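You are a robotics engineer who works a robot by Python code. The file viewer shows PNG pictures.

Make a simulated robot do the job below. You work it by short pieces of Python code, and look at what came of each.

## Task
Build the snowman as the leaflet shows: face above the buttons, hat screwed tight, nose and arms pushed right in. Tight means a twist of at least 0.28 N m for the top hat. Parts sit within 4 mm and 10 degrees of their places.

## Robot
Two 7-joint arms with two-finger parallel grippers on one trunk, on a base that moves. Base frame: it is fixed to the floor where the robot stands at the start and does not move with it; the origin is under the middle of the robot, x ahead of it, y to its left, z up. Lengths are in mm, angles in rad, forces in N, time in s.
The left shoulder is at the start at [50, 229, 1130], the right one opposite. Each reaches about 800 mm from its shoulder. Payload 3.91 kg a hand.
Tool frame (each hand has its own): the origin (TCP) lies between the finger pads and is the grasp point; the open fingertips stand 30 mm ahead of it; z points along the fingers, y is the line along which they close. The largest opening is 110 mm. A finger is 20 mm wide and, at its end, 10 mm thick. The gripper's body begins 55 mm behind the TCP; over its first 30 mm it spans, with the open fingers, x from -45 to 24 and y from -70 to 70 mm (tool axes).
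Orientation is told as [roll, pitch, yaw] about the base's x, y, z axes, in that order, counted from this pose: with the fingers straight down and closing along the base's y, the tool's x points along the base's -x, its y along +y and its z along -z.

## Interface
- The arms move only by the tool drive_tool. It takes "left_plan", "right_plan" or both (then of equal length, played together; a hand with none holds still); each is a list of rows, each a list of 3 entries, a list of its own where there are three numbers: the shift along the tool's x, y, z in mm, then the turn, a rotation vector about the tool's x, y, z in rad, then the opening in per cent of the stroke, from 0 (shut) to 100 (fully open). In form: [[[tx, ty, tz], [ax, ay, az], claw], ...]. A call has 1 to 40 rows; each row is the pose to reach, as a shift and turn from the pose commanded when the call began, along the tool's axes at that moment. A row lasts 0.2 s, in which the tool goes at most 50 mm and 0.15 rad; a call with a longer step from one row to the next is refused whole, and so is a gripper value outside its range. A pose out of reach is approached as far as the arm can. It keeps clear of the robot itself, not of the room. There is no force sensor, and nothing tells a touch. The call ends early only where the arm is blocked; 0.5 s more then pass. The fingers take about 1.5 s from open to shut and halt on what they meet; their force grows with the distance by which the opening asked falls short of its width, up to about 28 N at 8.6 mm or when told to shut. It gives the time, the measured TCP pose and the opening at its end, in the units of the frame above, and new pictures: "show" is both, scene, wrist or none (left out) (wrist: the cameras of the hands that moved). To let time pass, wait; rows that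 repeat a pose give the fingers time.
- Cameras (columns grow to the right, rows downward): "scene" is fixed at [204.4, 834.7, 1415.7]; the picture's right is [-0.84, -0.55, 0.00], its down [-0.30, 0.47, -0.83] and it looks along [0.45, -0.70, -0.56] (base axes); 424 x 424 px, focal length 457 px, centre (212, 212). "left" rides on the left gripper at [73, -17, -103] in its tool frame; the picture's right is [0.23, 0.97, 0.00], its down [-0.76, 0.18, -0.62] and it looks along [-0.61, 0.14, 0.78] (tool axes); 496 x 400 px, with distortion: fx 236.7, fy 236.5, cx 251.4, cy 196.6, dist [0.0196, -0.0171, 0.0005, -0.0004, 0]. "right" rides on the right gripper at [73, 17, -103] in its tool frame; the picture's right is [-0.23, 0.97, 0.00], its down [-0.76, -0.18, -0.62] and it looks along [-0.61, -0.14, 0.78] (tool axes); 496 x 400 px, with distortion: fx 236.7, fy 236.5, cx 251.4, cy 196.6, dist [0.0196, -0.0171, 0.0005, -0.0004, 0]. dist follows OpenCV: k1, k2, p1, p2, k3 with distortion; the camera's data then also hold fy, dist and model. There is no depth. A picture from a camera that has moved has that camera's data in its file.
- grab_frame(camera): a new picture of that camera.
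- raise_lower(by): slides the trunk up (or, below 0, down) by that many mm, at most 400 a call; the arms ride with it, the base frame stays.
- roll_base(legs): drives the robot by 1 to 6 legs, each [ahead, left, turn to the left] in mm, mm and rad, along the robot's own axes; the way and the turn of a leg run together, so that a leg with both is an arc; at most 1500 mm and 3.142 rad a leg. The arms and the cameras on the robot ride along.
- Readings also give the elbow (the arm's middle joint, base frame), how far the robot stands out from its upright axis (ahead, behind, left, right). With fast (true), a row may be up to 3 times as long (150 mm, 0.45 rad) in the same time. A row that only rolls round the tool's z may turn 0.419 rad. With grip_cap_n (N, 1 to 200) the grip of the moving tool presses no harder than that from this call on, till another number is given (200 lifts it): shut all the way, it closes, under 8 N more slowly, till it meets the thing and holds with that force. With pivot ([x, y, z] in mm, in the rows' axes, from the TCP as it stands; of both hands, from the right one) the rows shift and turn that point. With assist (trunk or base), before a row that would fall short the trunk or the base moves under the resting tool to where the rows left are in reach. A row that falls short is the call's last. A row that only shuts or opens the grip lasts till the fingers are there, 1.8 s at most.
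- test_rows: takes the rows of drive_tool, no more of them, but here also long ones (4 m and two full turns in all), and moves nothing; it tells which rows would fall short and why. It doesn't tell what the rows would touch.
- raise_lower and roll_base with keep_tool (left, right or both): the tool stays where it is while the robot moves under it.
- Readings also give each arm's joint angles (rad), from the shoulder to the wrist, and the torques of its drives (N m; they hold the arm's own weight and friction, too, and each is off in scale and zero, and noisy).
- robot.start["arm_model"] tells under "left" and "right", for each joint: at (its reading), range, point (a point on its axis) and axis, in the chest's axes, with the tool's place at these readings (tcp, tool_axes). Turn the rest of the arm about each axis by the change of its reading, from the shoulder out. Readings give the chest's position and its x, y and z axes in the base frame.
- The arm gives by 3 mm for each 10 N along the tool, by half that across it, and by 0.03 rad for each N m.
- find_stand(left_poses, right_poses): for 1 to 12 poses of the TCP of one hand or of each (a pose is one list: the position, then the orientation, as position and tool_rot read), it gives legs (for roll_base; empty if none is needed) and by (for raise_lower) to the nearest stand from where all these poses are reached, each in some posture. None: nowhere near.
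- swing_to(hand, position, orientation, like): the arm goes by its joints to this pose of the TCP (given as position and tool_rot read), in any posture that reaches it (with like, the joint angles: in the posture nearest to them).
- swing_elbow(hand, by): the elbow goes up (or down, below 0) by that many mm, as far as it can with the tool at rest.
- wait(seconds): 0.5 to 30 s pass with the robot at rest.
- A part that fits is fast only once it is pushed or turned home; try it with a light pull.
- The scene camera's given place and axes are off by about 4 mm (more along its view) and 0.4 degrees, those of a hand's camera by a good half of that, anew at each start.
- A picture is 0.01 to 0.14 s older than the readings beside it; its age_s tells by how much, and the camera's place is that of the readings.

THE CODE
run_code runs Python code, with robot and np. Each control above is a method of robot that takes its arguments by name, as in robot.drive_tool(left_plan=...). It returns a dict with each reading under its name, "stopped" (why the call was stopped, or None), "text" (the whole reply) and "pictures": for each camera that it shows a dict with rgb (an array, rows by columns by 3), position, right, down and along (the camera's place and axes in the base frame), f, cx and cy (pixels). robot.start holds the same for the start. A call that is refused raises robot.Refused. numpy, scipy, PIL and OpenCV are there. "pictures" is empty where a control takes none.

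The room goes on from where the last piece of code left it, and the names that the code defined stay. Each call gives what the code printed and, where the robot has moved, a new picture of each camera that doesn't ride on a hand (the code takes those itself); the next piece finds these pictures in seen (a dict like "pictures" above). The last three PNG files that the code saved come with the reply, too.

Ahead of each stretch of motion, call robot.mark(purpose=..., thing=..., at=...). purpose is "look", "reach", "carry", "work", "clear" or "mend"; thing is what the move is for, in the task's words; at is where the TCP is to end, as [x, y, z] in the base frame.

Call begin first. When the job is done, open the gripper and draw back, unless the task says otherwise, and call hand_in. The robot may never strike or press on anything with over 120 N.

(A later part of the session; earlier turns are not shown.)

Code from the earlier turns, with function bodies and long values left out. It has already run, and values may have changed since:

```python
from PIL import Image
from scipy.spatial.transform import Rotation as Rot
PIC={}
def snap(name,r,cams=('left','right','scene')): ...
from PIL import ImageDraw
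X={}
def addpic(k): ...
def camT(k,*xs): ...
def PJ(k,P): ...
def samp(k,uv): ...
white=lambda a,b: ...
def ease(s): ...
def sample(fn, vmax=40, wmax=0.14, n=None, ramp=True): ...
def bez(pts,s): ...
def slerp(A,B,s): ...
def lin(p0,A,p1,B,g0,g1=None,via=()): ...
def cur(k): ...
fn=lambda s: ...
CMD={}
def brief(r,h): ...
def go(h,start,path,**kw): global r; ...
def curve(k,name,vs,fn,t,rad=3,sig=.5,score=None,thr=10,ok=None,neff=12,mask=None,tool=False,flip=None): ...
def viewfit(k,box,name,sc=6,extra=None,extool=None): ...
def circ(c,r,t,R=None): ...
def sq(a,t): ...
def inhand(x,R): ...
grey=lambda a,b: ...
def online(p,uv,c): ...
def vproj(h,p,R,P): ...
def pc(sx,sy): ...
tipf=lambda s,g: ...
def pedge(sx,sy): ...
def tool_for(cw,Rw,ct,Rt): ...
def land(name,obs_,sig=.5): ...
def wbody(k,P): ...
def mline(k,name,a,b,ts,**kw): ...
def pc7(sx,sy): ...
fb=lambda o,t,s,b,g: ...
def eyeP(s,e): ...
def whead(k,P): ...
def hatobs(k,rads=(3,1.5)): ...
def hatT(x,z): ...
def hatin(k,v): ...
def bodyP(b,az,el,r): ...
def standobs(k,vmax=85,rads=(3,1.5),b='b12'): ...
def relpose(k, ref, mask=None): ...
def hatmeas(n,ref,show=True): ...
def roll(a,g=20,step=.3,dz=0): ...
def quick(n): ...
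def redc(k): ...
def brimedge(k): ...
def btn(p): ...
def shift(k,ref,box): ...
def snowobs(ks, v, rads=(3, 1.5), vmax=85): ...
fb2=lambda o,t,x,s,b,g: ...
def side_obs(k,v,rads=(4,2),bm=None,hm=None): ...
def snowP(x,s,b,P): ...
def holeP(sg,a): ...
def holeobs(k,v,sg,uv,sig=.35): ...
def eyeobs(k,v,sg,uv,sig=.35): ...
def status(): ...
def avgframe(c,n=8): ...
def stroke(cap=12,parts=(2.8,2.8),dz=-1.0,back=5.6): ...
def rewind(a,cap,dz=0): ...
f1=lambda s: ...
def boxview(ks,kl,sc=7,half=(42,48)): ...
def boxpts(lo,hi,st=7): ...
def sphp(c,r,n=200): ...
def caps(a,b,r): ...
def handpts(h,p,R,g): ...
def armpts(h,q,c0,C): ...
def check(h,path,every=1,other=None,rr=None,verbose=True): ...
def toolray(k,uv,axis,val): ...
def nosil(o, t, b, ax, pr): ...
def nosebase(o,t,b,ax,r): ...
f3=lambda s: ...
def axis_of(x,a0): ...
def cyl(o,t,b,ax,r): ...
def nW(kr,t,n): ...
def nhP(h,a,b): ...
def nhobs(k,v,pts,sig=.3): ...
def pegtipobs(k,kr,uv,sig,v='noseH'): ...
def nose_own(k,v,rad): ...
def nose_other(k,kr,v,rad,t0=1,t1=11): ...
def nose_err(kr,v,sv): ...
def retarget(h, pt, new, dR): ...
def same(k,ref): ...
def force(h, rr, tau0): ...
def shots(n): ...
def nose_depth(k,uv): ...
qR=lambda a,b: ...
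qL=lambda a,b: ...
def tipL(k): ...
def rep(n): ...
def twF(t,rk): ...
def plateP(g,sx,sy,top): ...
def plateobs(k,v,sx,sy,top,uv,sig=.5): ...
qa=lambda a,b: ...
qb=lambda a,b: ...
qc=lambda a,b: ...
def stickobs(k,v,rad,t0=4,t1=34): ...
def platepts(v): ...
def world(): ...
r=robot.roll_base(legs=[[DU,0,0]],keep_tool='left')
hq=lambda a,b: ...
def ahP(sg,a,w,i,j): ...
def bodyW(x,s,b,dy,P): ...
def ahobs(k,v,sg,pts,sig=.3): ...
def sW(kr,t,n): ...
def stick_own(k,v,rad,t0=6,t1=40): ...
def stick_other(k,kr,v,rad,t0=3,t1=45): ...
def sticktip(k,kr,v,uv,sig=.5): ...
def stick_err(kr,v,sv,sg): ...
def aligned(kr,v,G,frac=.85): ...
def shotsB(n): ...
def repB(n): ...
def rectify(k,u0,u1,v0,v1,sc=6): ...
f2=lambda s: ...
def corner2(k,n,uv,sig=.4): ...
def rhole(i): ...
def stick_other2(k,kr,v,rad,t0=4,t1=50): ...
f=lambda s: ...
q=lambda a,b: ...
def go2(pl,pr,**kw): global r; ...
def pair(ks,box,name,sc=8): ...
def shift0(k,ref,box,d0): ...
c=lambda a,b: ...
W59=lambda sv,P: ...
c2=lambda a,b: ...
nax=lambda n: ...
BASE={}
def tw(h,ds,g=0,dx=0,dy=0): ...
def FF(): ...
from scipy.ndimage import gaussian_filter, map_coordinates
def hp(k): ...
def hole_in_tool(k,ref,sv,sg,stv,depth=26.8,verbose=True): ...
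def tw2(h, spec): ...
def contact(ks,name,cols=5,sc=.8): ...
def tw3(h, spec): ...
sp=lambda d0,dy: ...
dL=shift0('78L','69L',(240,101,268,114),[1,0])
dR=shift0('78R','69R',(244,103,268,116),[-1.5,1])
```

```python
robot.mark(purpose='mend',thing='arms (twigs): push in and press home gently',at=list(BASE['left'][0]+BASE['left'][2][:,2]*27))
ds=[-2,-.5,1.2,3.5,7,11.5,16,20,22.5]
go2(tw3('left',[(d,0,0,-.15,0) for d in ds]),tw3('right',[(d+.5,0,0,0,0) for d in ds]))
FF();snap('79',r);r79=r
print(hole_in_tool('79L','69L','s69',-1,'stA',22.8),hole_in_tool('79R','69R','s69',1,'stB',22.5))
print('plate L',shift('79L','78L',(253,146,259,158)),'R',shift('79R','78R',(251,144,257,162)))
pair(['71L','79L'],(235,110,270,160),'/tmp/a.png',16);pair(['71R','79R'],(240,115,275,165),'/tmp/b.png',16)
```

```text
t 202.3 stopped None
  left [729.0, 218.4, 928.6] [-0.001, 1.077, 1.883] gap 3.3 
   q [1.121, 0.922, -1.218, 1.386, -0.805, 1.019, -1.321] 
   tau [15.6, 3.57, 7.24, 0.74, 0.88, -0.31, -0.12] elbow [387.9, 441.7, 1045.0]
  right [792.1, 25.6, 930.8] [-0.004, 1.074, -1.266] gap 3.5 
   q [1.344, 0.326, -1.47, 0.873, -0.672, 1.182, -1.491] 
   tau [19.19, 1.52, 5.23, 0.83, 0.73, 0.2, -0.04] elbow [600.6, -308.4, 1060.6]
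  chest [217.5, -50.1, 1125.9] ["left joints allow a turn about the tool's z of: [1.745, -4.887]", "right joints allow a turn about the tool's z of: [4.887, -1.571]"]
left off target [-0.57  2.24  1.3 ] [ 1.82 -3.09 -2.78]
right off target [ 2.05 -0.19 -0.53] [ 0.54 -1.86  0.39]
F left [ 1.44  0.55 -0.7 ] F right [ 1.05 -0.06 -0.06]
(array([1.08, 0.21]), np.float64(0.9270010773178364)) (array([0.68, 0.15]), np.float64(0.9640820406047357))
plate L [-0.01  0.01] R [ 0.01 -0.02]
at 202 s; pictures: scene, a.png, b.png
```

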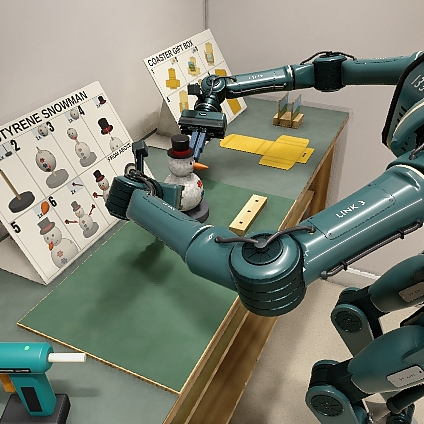

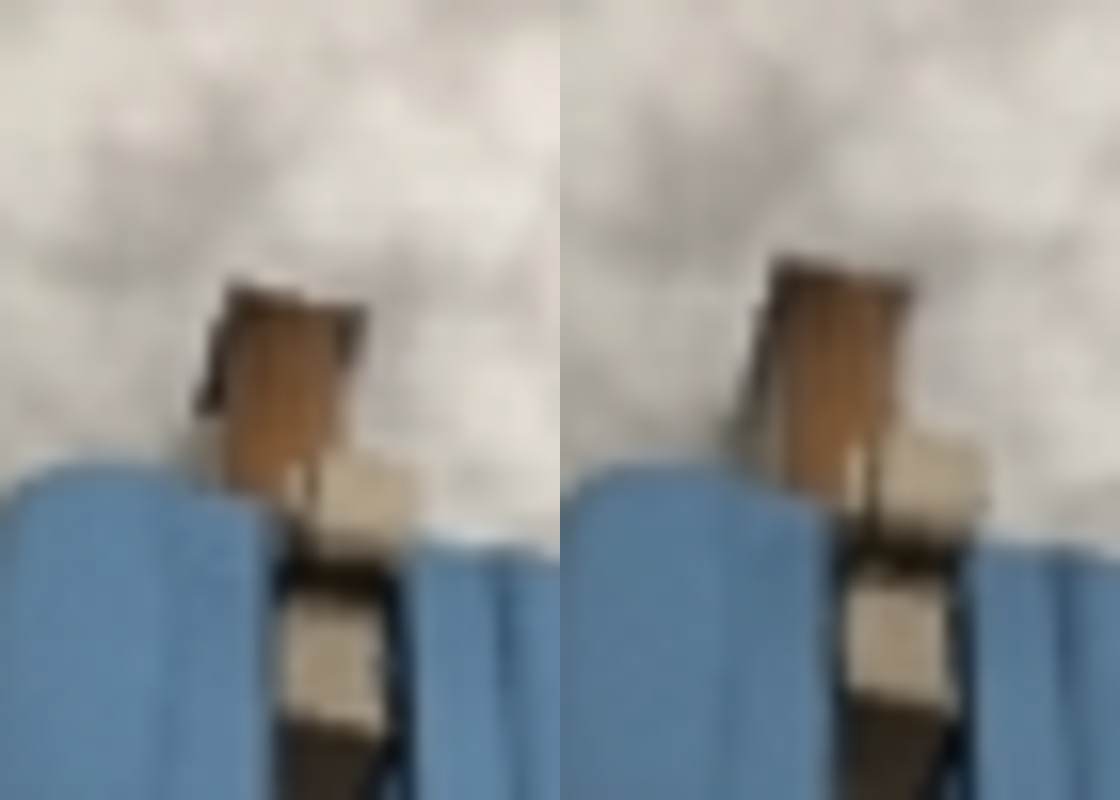

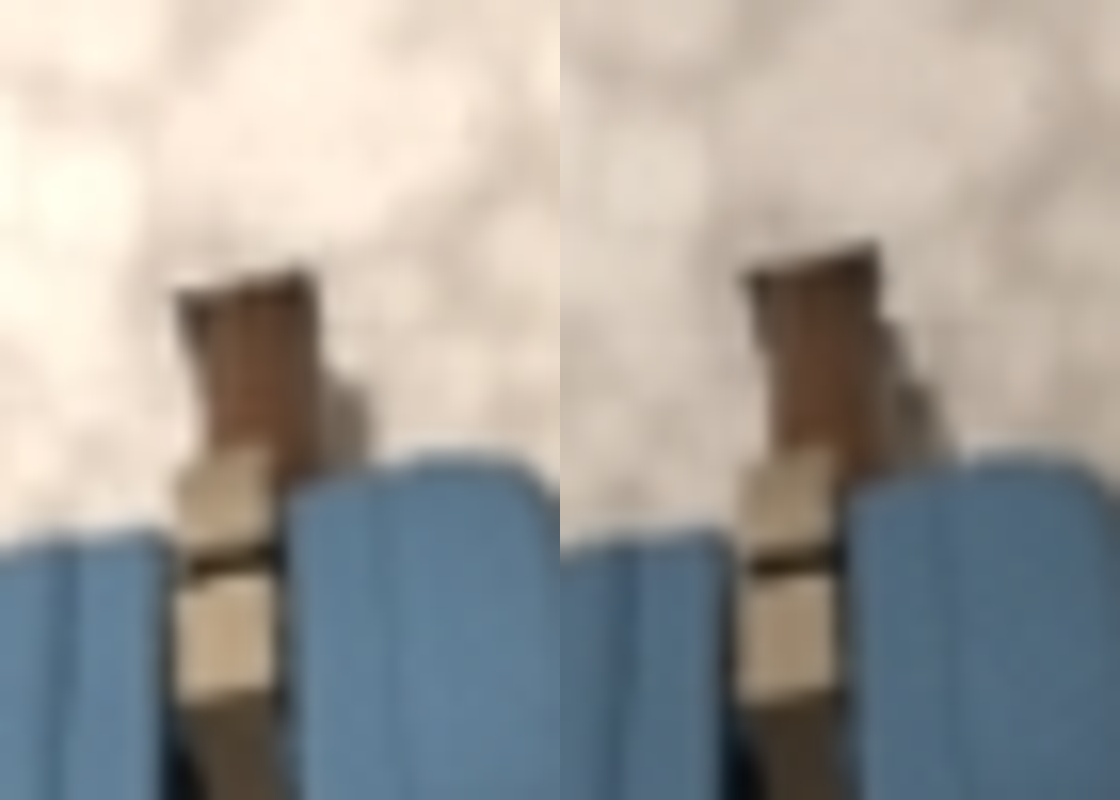

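```python
go2(tw3('left',[(d,0,0,-.85,-.15) for d in(23.2,24.4,25.6,26.7,27.7,28.4,28.4)]),tw3('right',[(d,0,0,-.75,0) for d in(23.7,25,26.3,27.6,28.8,29.7,29.7)]))
FF();snap('80',r);r80=r
print(hole_in_tool('80L','69L','s69',-1,'stA'),hole_in_tool('80R','69R','s69',1,'stB'))
print('plate L',shift('80L','78L',(253,146,259,158)),'R',shift('80R','78R',(251,144,257,162)))
pair(['71L','80L'],(235,110,270,160),'/tmp/a.png',16);pair(['71R','80R'],(240,115,275,165),'/tmp/b.png',16)
```

```text
t 203.8 stopped None
  left [731.3, 216.4, 928.5] [-0.006, 1.077, 1.883] gap 3.3 
   q [1.117, 0.915, -1.218, 1.384, -0.81, 1.011, -1.321] 
   tau [14.7, 1.22, 6.26, 1.95, 0.88, -0.32, -0.15] elbow [386.9, 440.4, 1042.4]
  right [791.8, 28.2, 928.9] [0.003, 1.08, -1.262] gap 3.5 
   q [1.349, 0.323, -1.499, 0.871, -0.639, 1.164, -1.508] 
   tau [15.1, -1.06, 3.91, 2.2, 0.26, 0.15, 0.0] elbow [604.0, -308.2, 1061.2]
  chest [218.0, -50.2, 1126.7] ["left joints allow a turn about the tool's z of: [1.745, -5.061]", "right joints allow a turn about the tool's z of: [4.887, -1.571]"]
left off target [ 1.27  0.8  -2.25] [ 6.82 -3.09 -2.77]
right off target [ 2.32  0.32 -4.08] [-2.94  4.14 -1.51]
F left [1.65 0.64 4.52] F right [-1.5   0.11  7.61]
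(array([ 0.71, -0.05]), np.float64(0.9470233299974153)) (array([-0.14,  0.05]), np.float64(0.9605368726256547))
plate L [0.   0.02] R [ 0.03 -0.01]
at 204 s; pictures: scene, a.png, b.png
```

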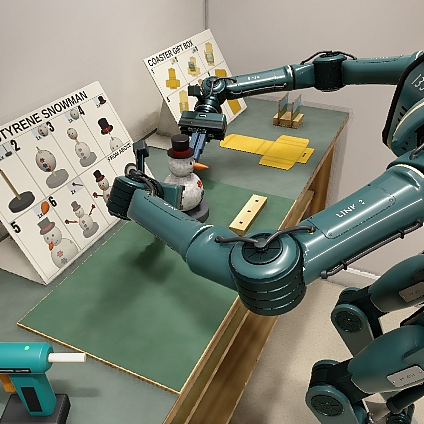

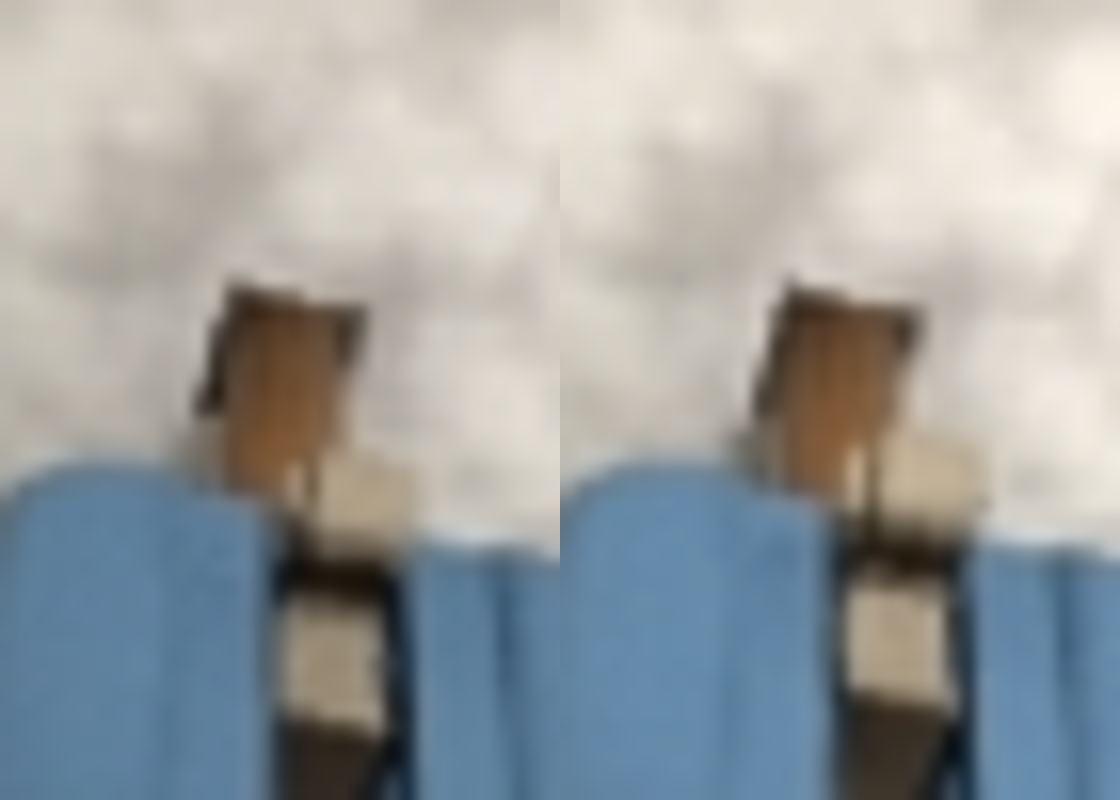

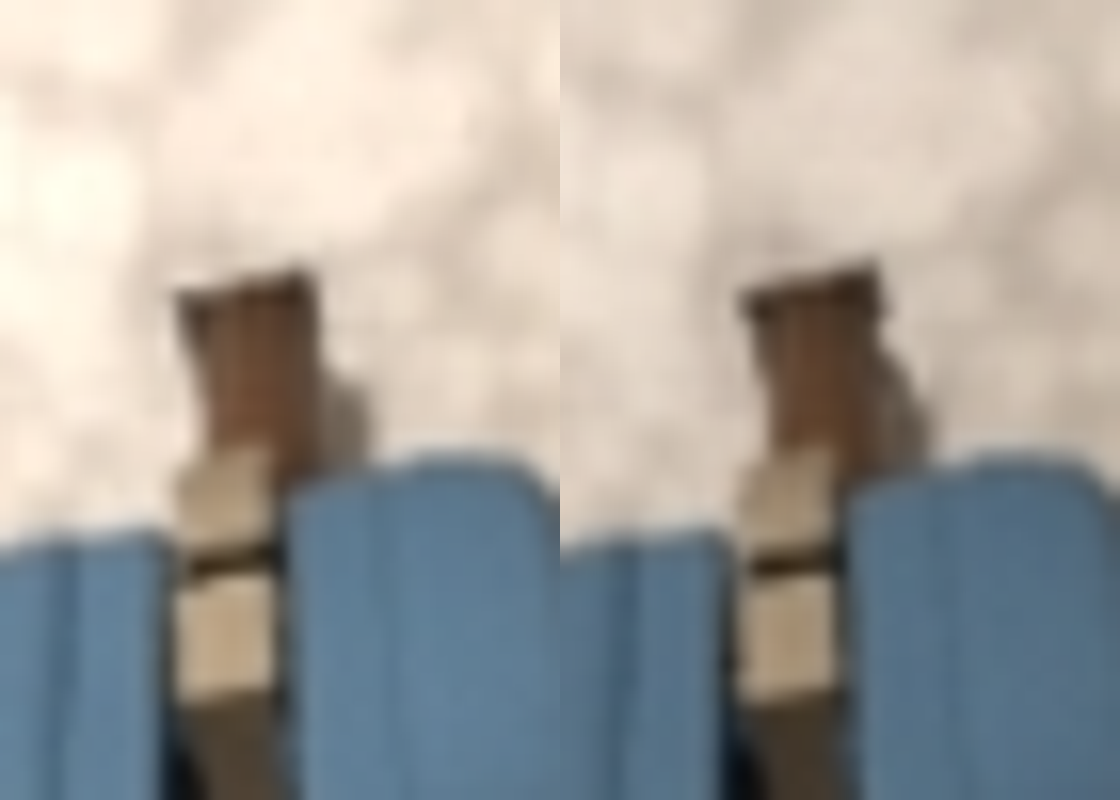

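```python
robot.mark(purpose='clear',thing='arms (twigs): let go',at=list(BASE['left'][0]+BASE['left'][2][:,2]*26.5))
go2(tw3('left',[(d,0,g,-.85,-.15) for d,g in((28,0),(27.3,0),(26.8,4),(26.3,7),(26.1,9),(26.1,9))]),tw3('right',[(d,0,g,-.75,0) for d,g in((28.8,0),(27.6,0),(26.8,4),(26.2,7),(26,9),(26,9))]))
FF();snap('81',r);r81=r
print('hole R',shift0('81R','80R',(245,126,268,142),[.5,0]),'hole L',shift0('81L','80L',(240,115,266,134),[0,.5]))
pair(['80L','81L'],(230,110,280,190),'/tmp/a.png',12);pair(['80R','81R'],(230,115,280,195),'/tmp/b.png',12)
```

```text
t 205.2 stopped None
  left [731.4, 216.3, 928.6] [-0.009, 1.08, 1.878] gap 12.5 
   q [1.115, 0.913, -1.216, 1.382, -0.806, 1.014, -1.328] 
   tau [14.76, 3.59, 6.71, 0.66, 0.7, -0.23, -0.17] elbow [386.1, 441.2, 1042.2]
  right [792.4, 25.9, 928.4] [0.0, 1.078, -1.265] gap 10.0 
   q [1.349, 0.325, -1.499, 0.874, -0.642, 1.166, -1.504] 
   tau [18.16, 1.41, 4.76, 0.97, 0.43, 0.21, 0.04] elbow [598.4, -307.9, 1060.4]
  chest [217.9, -49.8, 1125.1] ["left joints allow a turn about the tool's z of: [1.745, -5.061]", "right joints allow a turn about the tool's z of: [4.887, -1.571]"]
left off target [1.42 0.74 0.11] [ 5.41 -0.08 -0.42]
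right off target [ 0.77  0.19 -2.23] [-2.58  2.13 -0.09]
F left [ 0.29  0.69 -0.04] F right [-0.21 -0.1   1.16]
hole R [ 0.05 -1.43] hole L [-0.29  0.62]
at 205 s; pictures: scene, a.png, b.png
```

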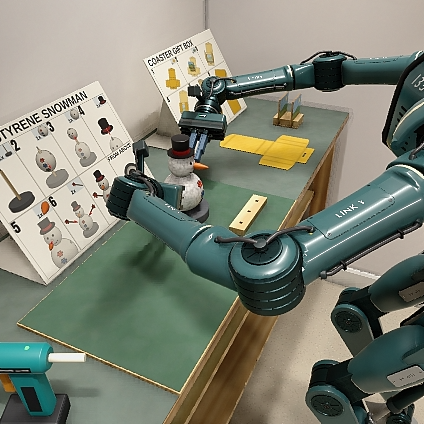

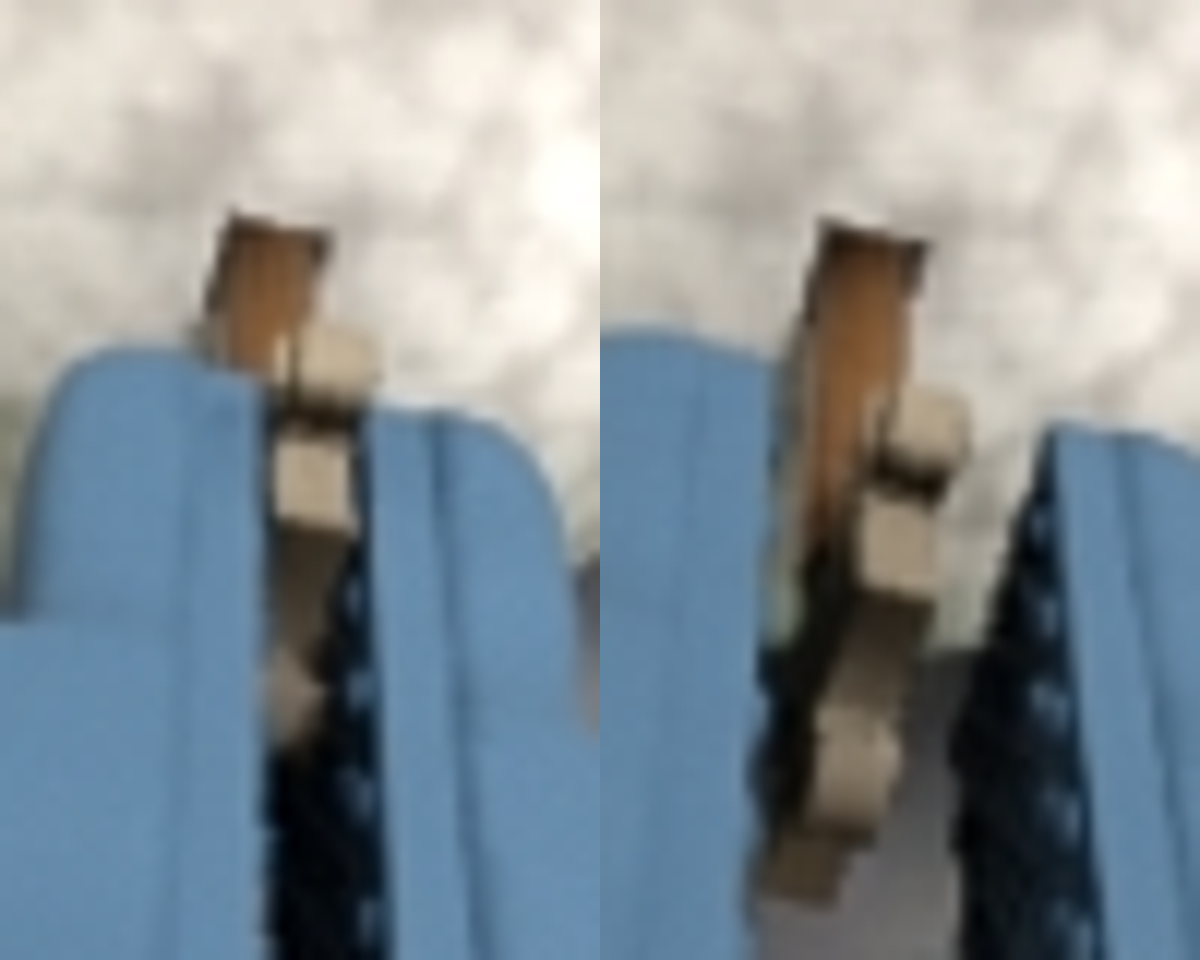

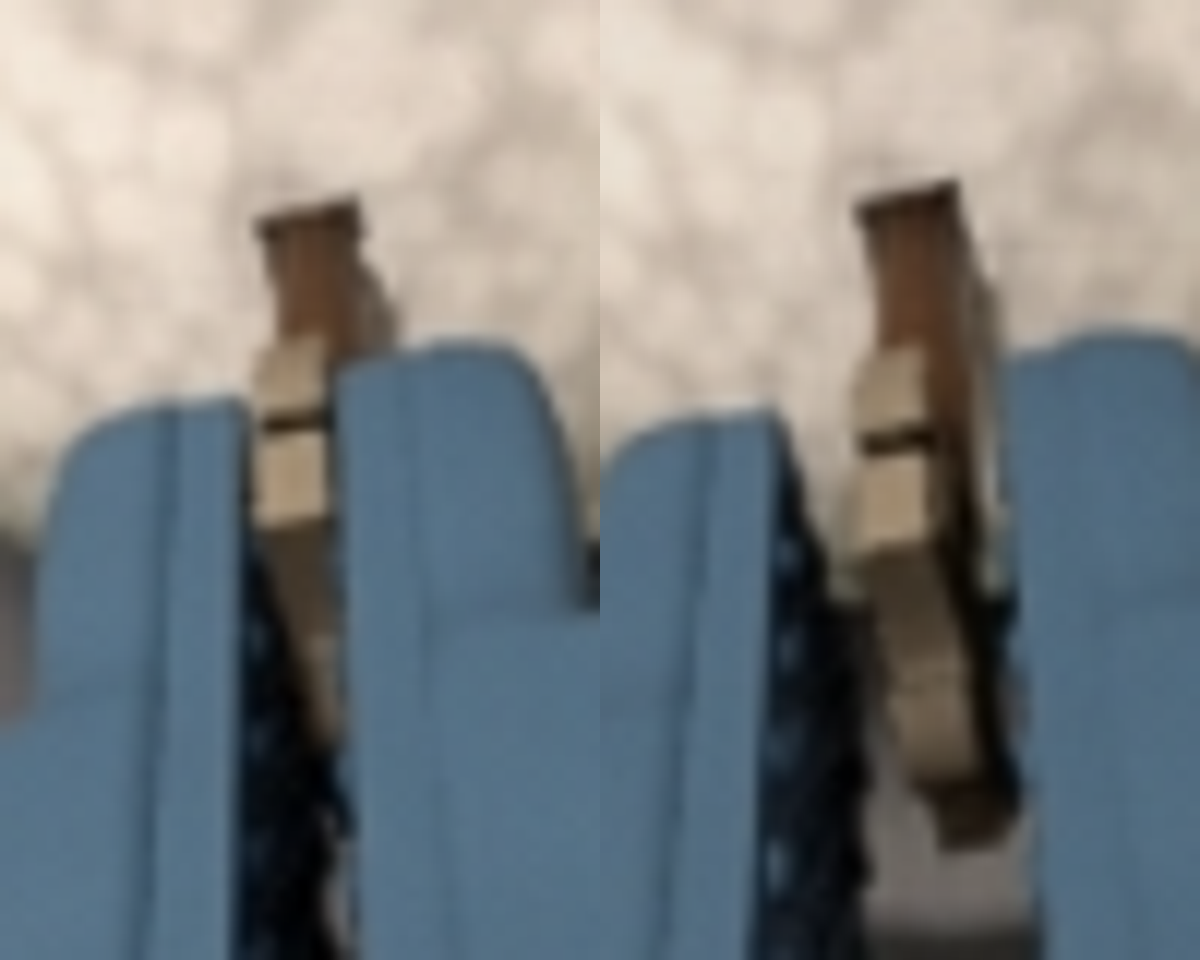

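```python
def standmap(k,xy,sc=8,R=66):
    uu,vv=np.meshgrid(np.arange(-R,R,1/sc),np.arange(R,-R,-1/sc));P=np.stack([xy[0]+vv,xy[1]-uu,np.full_like(uu,X['stand'][2])],-1)
    uv=PJ(k,P.reshape(-1,3)).reshape(*uu.shape,2);g=np.log(np.clip(samp(k,uv).mean(-1),1,None));g=g-gaussian_filter(g,sc*5)
    return Image.fromarray(np.clip(128+g*1500,0,255).astype('uint8'))
def row(ims,name):
    w,h=ims[0].size;out=Image.new('L',(w*len(ims),h))
    for i,im in enumerate(ims): out.paste(im,(i*w,0))
    out.save(name)
print([k for k in PIC if 'T'+k in X])
row([standmap(k,X['stand'],5) for k in('1L','10L','12L')],'/tmp/a.png')
row([standmap(k,X['s59'],5) for k in('59L','61L','69L')],'/tmp/b.png')
```

```text
['0L', '0R', '1L', '1R', '2L', '3L', '4L', '5L', '6L', '7L', '8L', '9L', '10L', '11L', '12L', '13L', '14L', '15L', '16L', '17L', '18L', '19L', '20L', '21L', '21R', '22R', '23L', '23R', '24L', '24R', '29L', '29R', '30L', '30R', '31R', '32R', '33L', '33R', '34L', '34R', '35L', '35R', '36L', '36R', '37L', '37R', '38L', '38R', '39L', '39R', '40L', '40R', '41L', '41R', '42L', '42R', '43L', '43R', '44L', '44R', '45L', '45R', '47L', '47R', '48R', '49L', '49R', '50L', '50R', '51L', '51R', '52L', '52R', '53L', '53R', '54L', '54R', '55L', '55R', '56L', '56R', '57L', '57R', '58L', '58R', '59L', '59R', '60L', '60R', '61L', '61R', '62L', '62R', '63L', '69L', '69R', '78L', '78R']
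at 205 s; pictures: a.png, b.png
```

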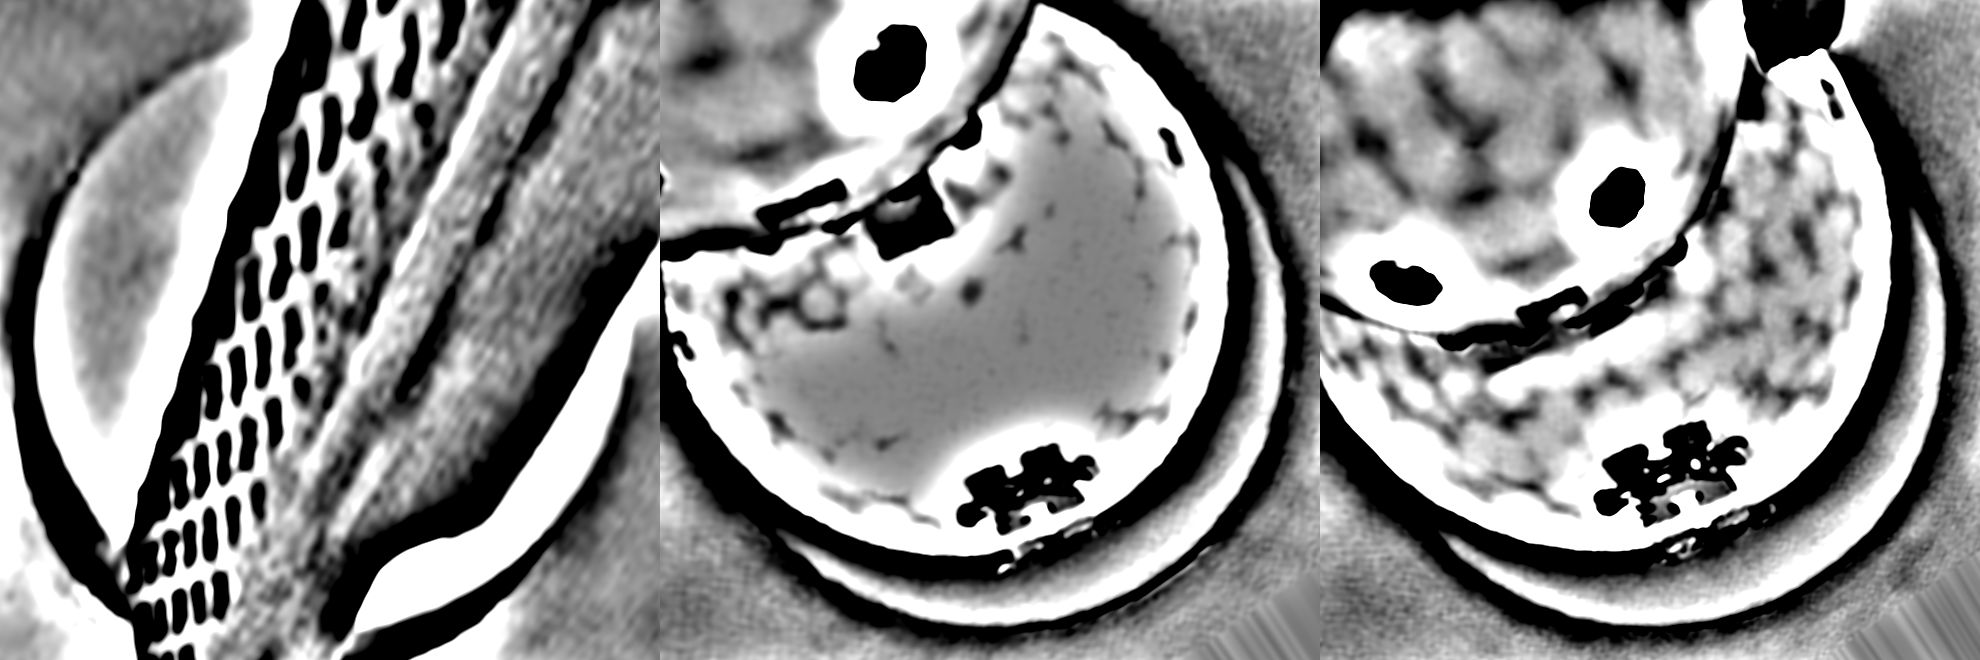

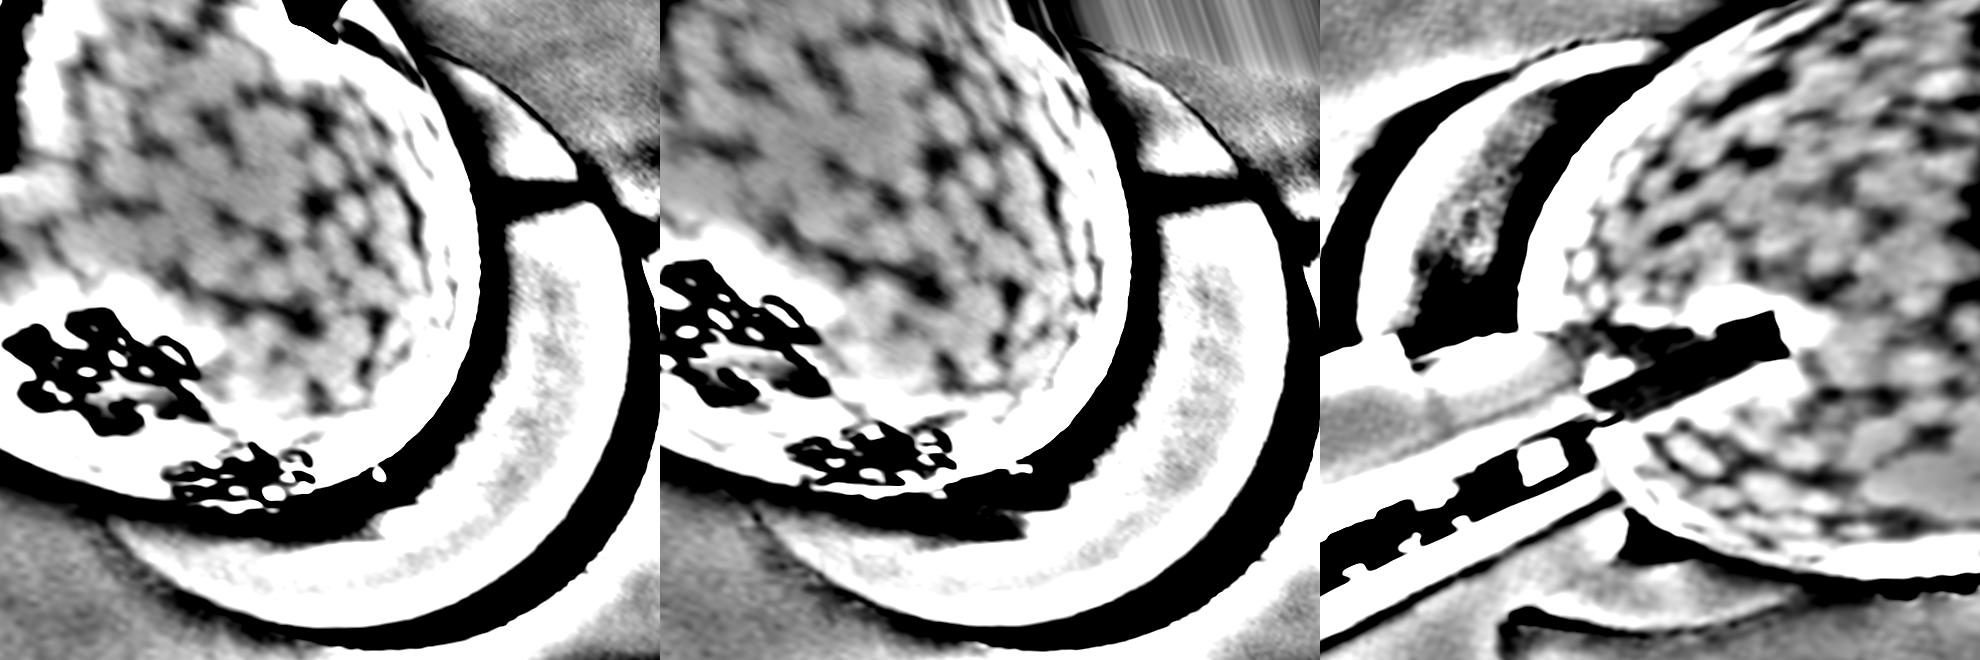

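```python
from scipy.ndimage import binary_erosion
def polar(k,xy,r0=30,r1=57.5):
    th,rr=np.meshgrid(np.radians(np.arange(0,360,.25)),np.arange(r0,r1,.25));P=np.stack([xy[0]+rr*np.cos(th),xy[1]+rr*np.sin(th),np.full_like(th,X['stand'][2])],-1)
    uv=PJ(k,P.reshape(-1,3)).reshape(*th.shape,2);c=samp(k,uv);g=c.mean(-1)
    o,_=camT(k);cb=np.r_[xy[:2],X['stand'][2]+X['b12'][2]];d=P-o;d/=np.linalg.norm(d,axis=-1,keepdims=True)
    m=np.linalg.norm(np.cross(cb-o,d),axis=-1)>49.0
    m&=np.linalg.norm(np.cross(cb+[0,0,69]-o,d),axis=-1)>34
    m&=(g>45)&(g<175)&(abs(c[...,2]-c[...,0])<16)&(c[...,1]<c[...,0]+3)&(uv[...,0]>1)&(uv[...,1]>1)&(uv[...,0]<494)
    m=binary_erosion(m,iterations=4,border_value=1);L=np.log(np.clip(g,1,None));w=m*1.
    sm=lambda a,s:gaussian_filter(a,s,mode=['nearest','wrap'])
    # take out the radial shading first, then the slow shading round the ring
    hp_=L-sm(L*w,(2,22))/np.maximum(sm(w,(2,22)),1e-6)
    hp_=sm(hp_*w,(2.5,2.5))/np.maximum(sm(w,(2.5,2.5)),1e-6)
    return hp_*m,m
sets={'10L':X['stand'],'11L':X['stand'],'12L':X['stand'],'15L':X['stand'],'18L':X['stand'],'20L':X['s21'],'22R':X['s21'],'33L':X['s33'],'33R':X['s33'],'47L':X['s47'],'59L':X['s59'],'60L':X['s59'],'61L':X['s59'],'69R':X['s69'],'69L':X['s69']}
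PO={k:polar(k,v) for k,v in sets.items()}
im=np.vstack([np.vstack([np.where(m,np.clip(128+g*7000,0,255),0),np.full((3,1440),255)]) for g,m in PO.values()])
im=Image.fromarray(im.astype('uint8'));d=ImageDraw.Draw(im)
for i,k in enumerate(PO): d.text((2,i*113+2),k,fill=255)
im.save('/tmp/a.png')
```

```text
at 205 s; pictures: a.png
```

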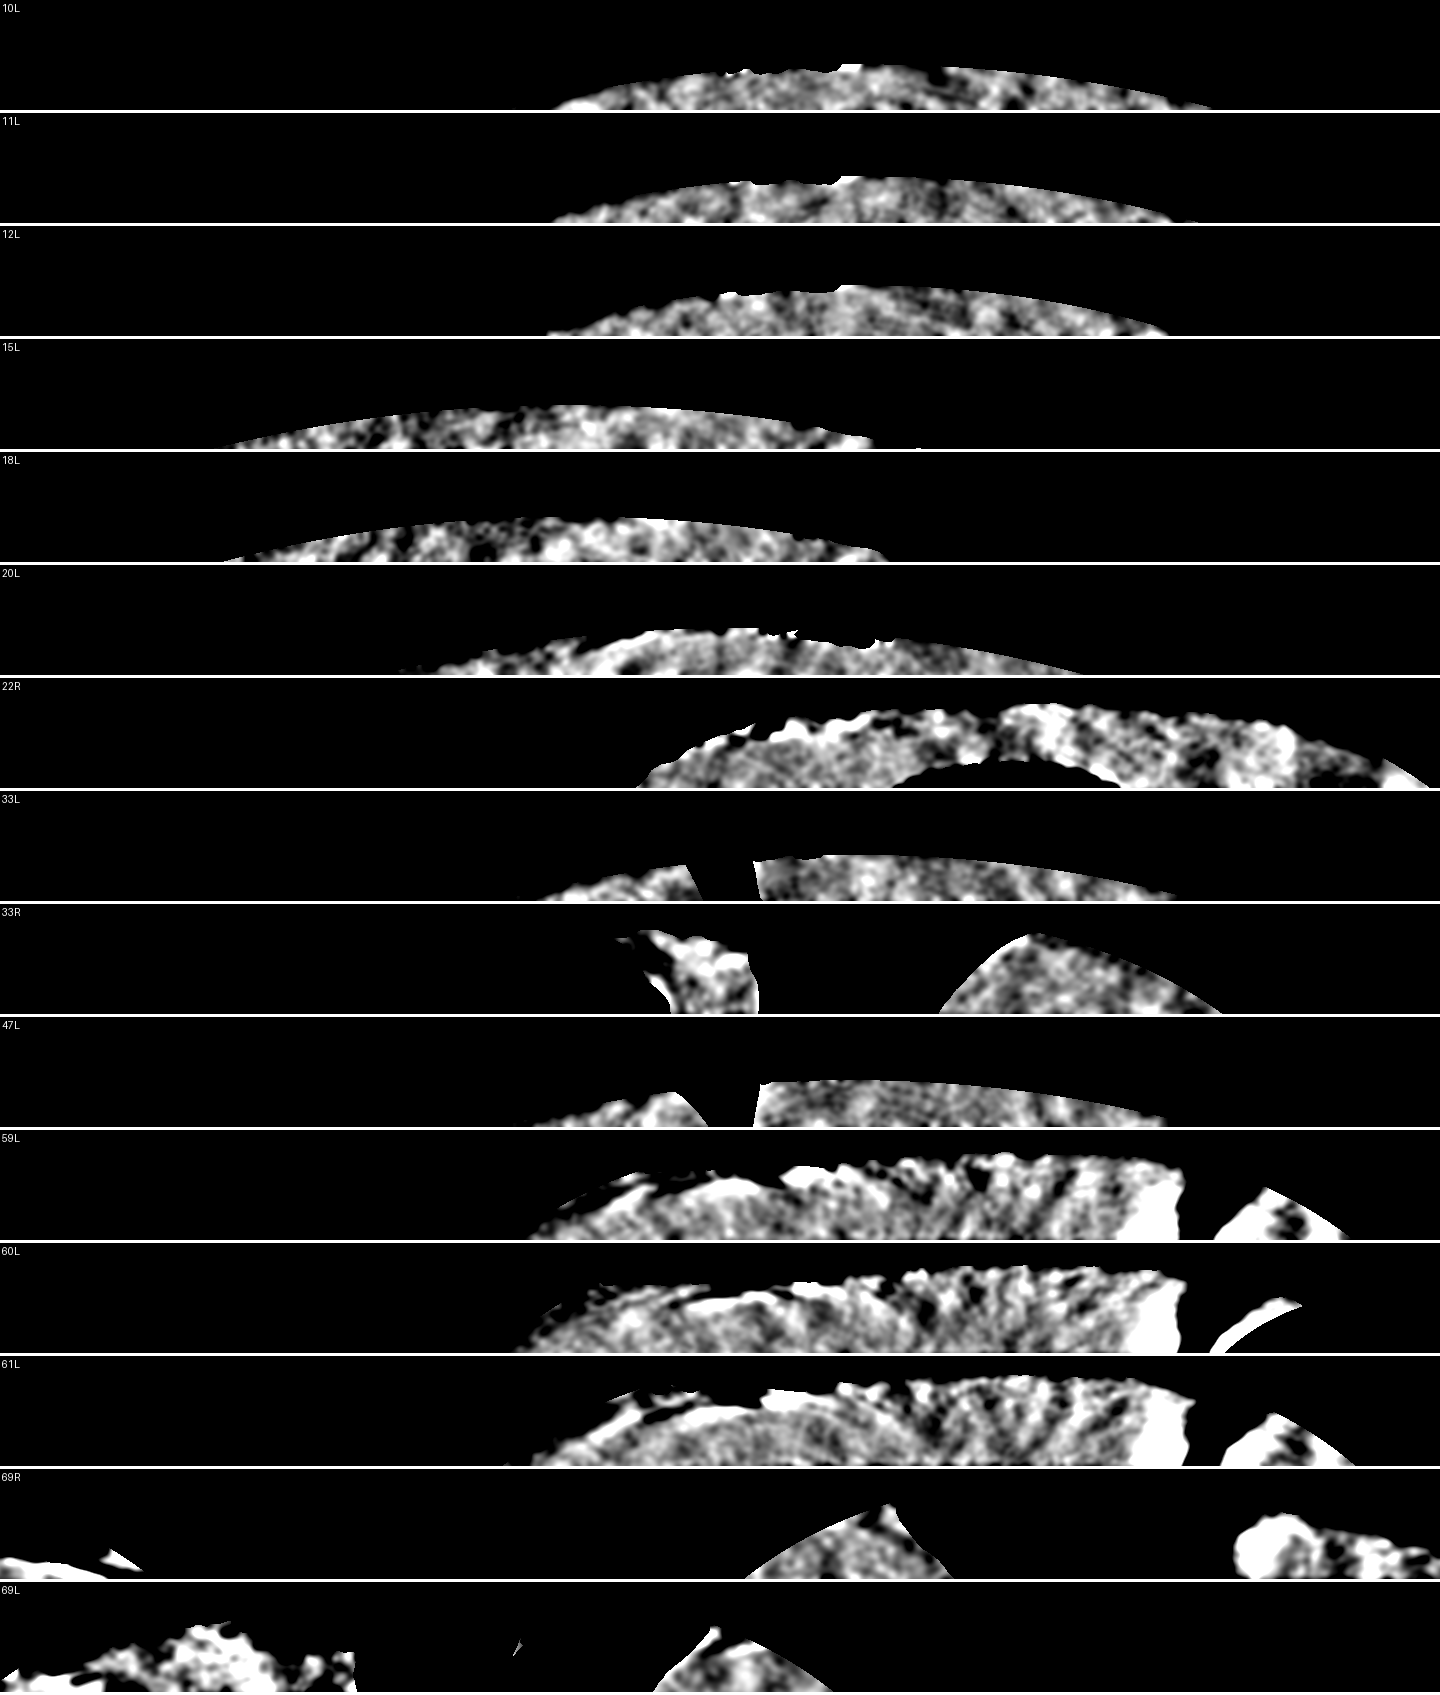

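```python
def avgpo(d):
    Z=[polar(k,v) for k,v in d.items() if 'T'+k in X];n=sum(m*1. for g,m in Z);return sum(np.clip(g,-.015,.015) for g,m in Z)/np.maximum(n,1),n>=max(1,len(Z)*.6)
E=avgpo({k:X['stand'] for k in('10L','11L','12L')})
M1=avgpo({k:X['s33'] for k in('33L','34L','35L','36L','37L','38L','39L','40L','41L','42L')})
M2=avgpo({k:X['s47'] for k in('47L','49L','50L','51L','52L','53L','54L','55L','56L')})
Lt=avgpo({k:X['s59'] for k in('59L','60L','61L')})
M0=avgpo({k:X['s21'] for k in('20L',)})
def xc(a,b,lo=140,hi=290):
    out=[]
    for s in range(-64,25,2):
        g=np.roll(b[0],-s,1);m=a[1]&np.roll(b[1],-s,1);m[:,:lo*4]=0;m[:,hi*4:]=0
        out.append(np.corrcoef(a[0][m],g[m])[0,1])
    return np.array(out)
import matplotlib;matplotlib.use('Agg');import matplotlib.pyplot as plt
plt.figure(figsize=(10,6))
for n,(a,b) in {'E-M0':(E,M0),'E-M1':(E,M1),'E-M2':(E,M2),'E-L':(E,Lt),'M1-M2':(M1,M2),'M2-L':(M2,Lt)}.items(): plt.plot(np.arange(-64,25,2)/4,xc(a,b,205,280),label=n)
plt.legend();plt.grid();plt.savefig('/tmp/a.png')
im=np.vstack([np.where(m,np.clip(128+g*9000,0,255),0)[40:,560:1200] for g,m in (E,M0,M1,M2,Lt)])
Image.fromarray(im.astype('uint8')).resize((1920,im.shape[0]*3)).save('/tmp/b.png')
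```

```text
Traceback (most recent call last):
  File "code152", line 14, in <module>
    import matplotlib;matplotlib.use('Agg');import matplotlib.pyplot as plt
    ^^^^^^^^^^^^^^^^^
ModuleNotFoundError: No module named 'matplotlib'
at 205 s; pictures: none, as the robot has not moved
```

```python
ss=np.arange(-64,25,2)/4
for n,(a,b) in {'E-M0':(E,M0),'E-M1':(E,M1),'E-M2':(E,M2),'E-L':(E,Lt),'M1-M2':(M1,M2),'M2-L':(M2,Lt)}.items():
    c=xc(a,b,205,280);print(n,ss[c.argmax()],round(c.max(),2),' '.join(f'{v*100:.0f}' for v in c))
im=np.vstack([np.where(m,np.clip(128+g*9000,0,255),0)[40:,560:1200] for g,m in (E,M0,M1,M2,Lt)])
Image.fromarray(im.astype('uint8')).resize((1920,im.shape[0]*3)).save('/tmp/b.png')
```

```text
E-M0 -0.5 0.5 -7 -10 -13 -16 -19 -20 -20 -19 -17 -16 -14 -12 -9 -5 -0 5 10 14 18 22 26 29 33 36 39 42 44 46 47 49 49 50 49 49 47 45 41 37 32 26 21 16 11 5 1
E-M1 -4.0 0.53 -7 -12 -15 -18 -20 -21 -22 -22 -21 -19 -15 -11 -7 -2 3 8 13 20 27 34 41 47 51 53 53 52 50 46 41 36 31 25 20 15 11 7 3 0 -2 -3 -4 -4 -3 -2 0
E-M2 -5.5 0.29 4 1 -2 -4 -6 -8 -10 -12 -13 -13 -12 -11 -9 -6 -1 4 10 16 22 26 29 29 28 25 21 16 10 4 -1 -6 -10 -13 -15 -16 -16 -16 -15 -13 -10 -7 -4 -1 2 5 7
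E-L 0.0 0.38 -21 -22 -22 -23 -23 -24 -25 -26 -27 -27 -28 -28 -28 -26 -24 -20 -15 -10 -4 2 7 12 17 21 25 28 31 33 35 37 37 38 38 38 37 37 36 35 33 32 31 29 28 26 24
M1-M2 -0.5 0.71 -5 -2 1 5 7 9 10 11 10 9 8 5 1 -4 -10 -16 -22 -26 -29 -29 -27 -23 -17 -8 2 14 26 40 52 63 70 71 66 56 41 25 9 -6 -18 -26 -33 -37 -39 -38 -35
M2-L 0.0 0.22 -2 -3 -4 -5 -5 -4 -3 -2 -0 1 1 1 1 -0 -2 -5 -9 -13 -19 -24 -29 -32 -33 -32 -29 -24 -18 -10 -2 7 14 20 22 22 20 15 11 6 2 -1 -4 -6 -8 -8 -6
at 205 s; pictures: b.png
```

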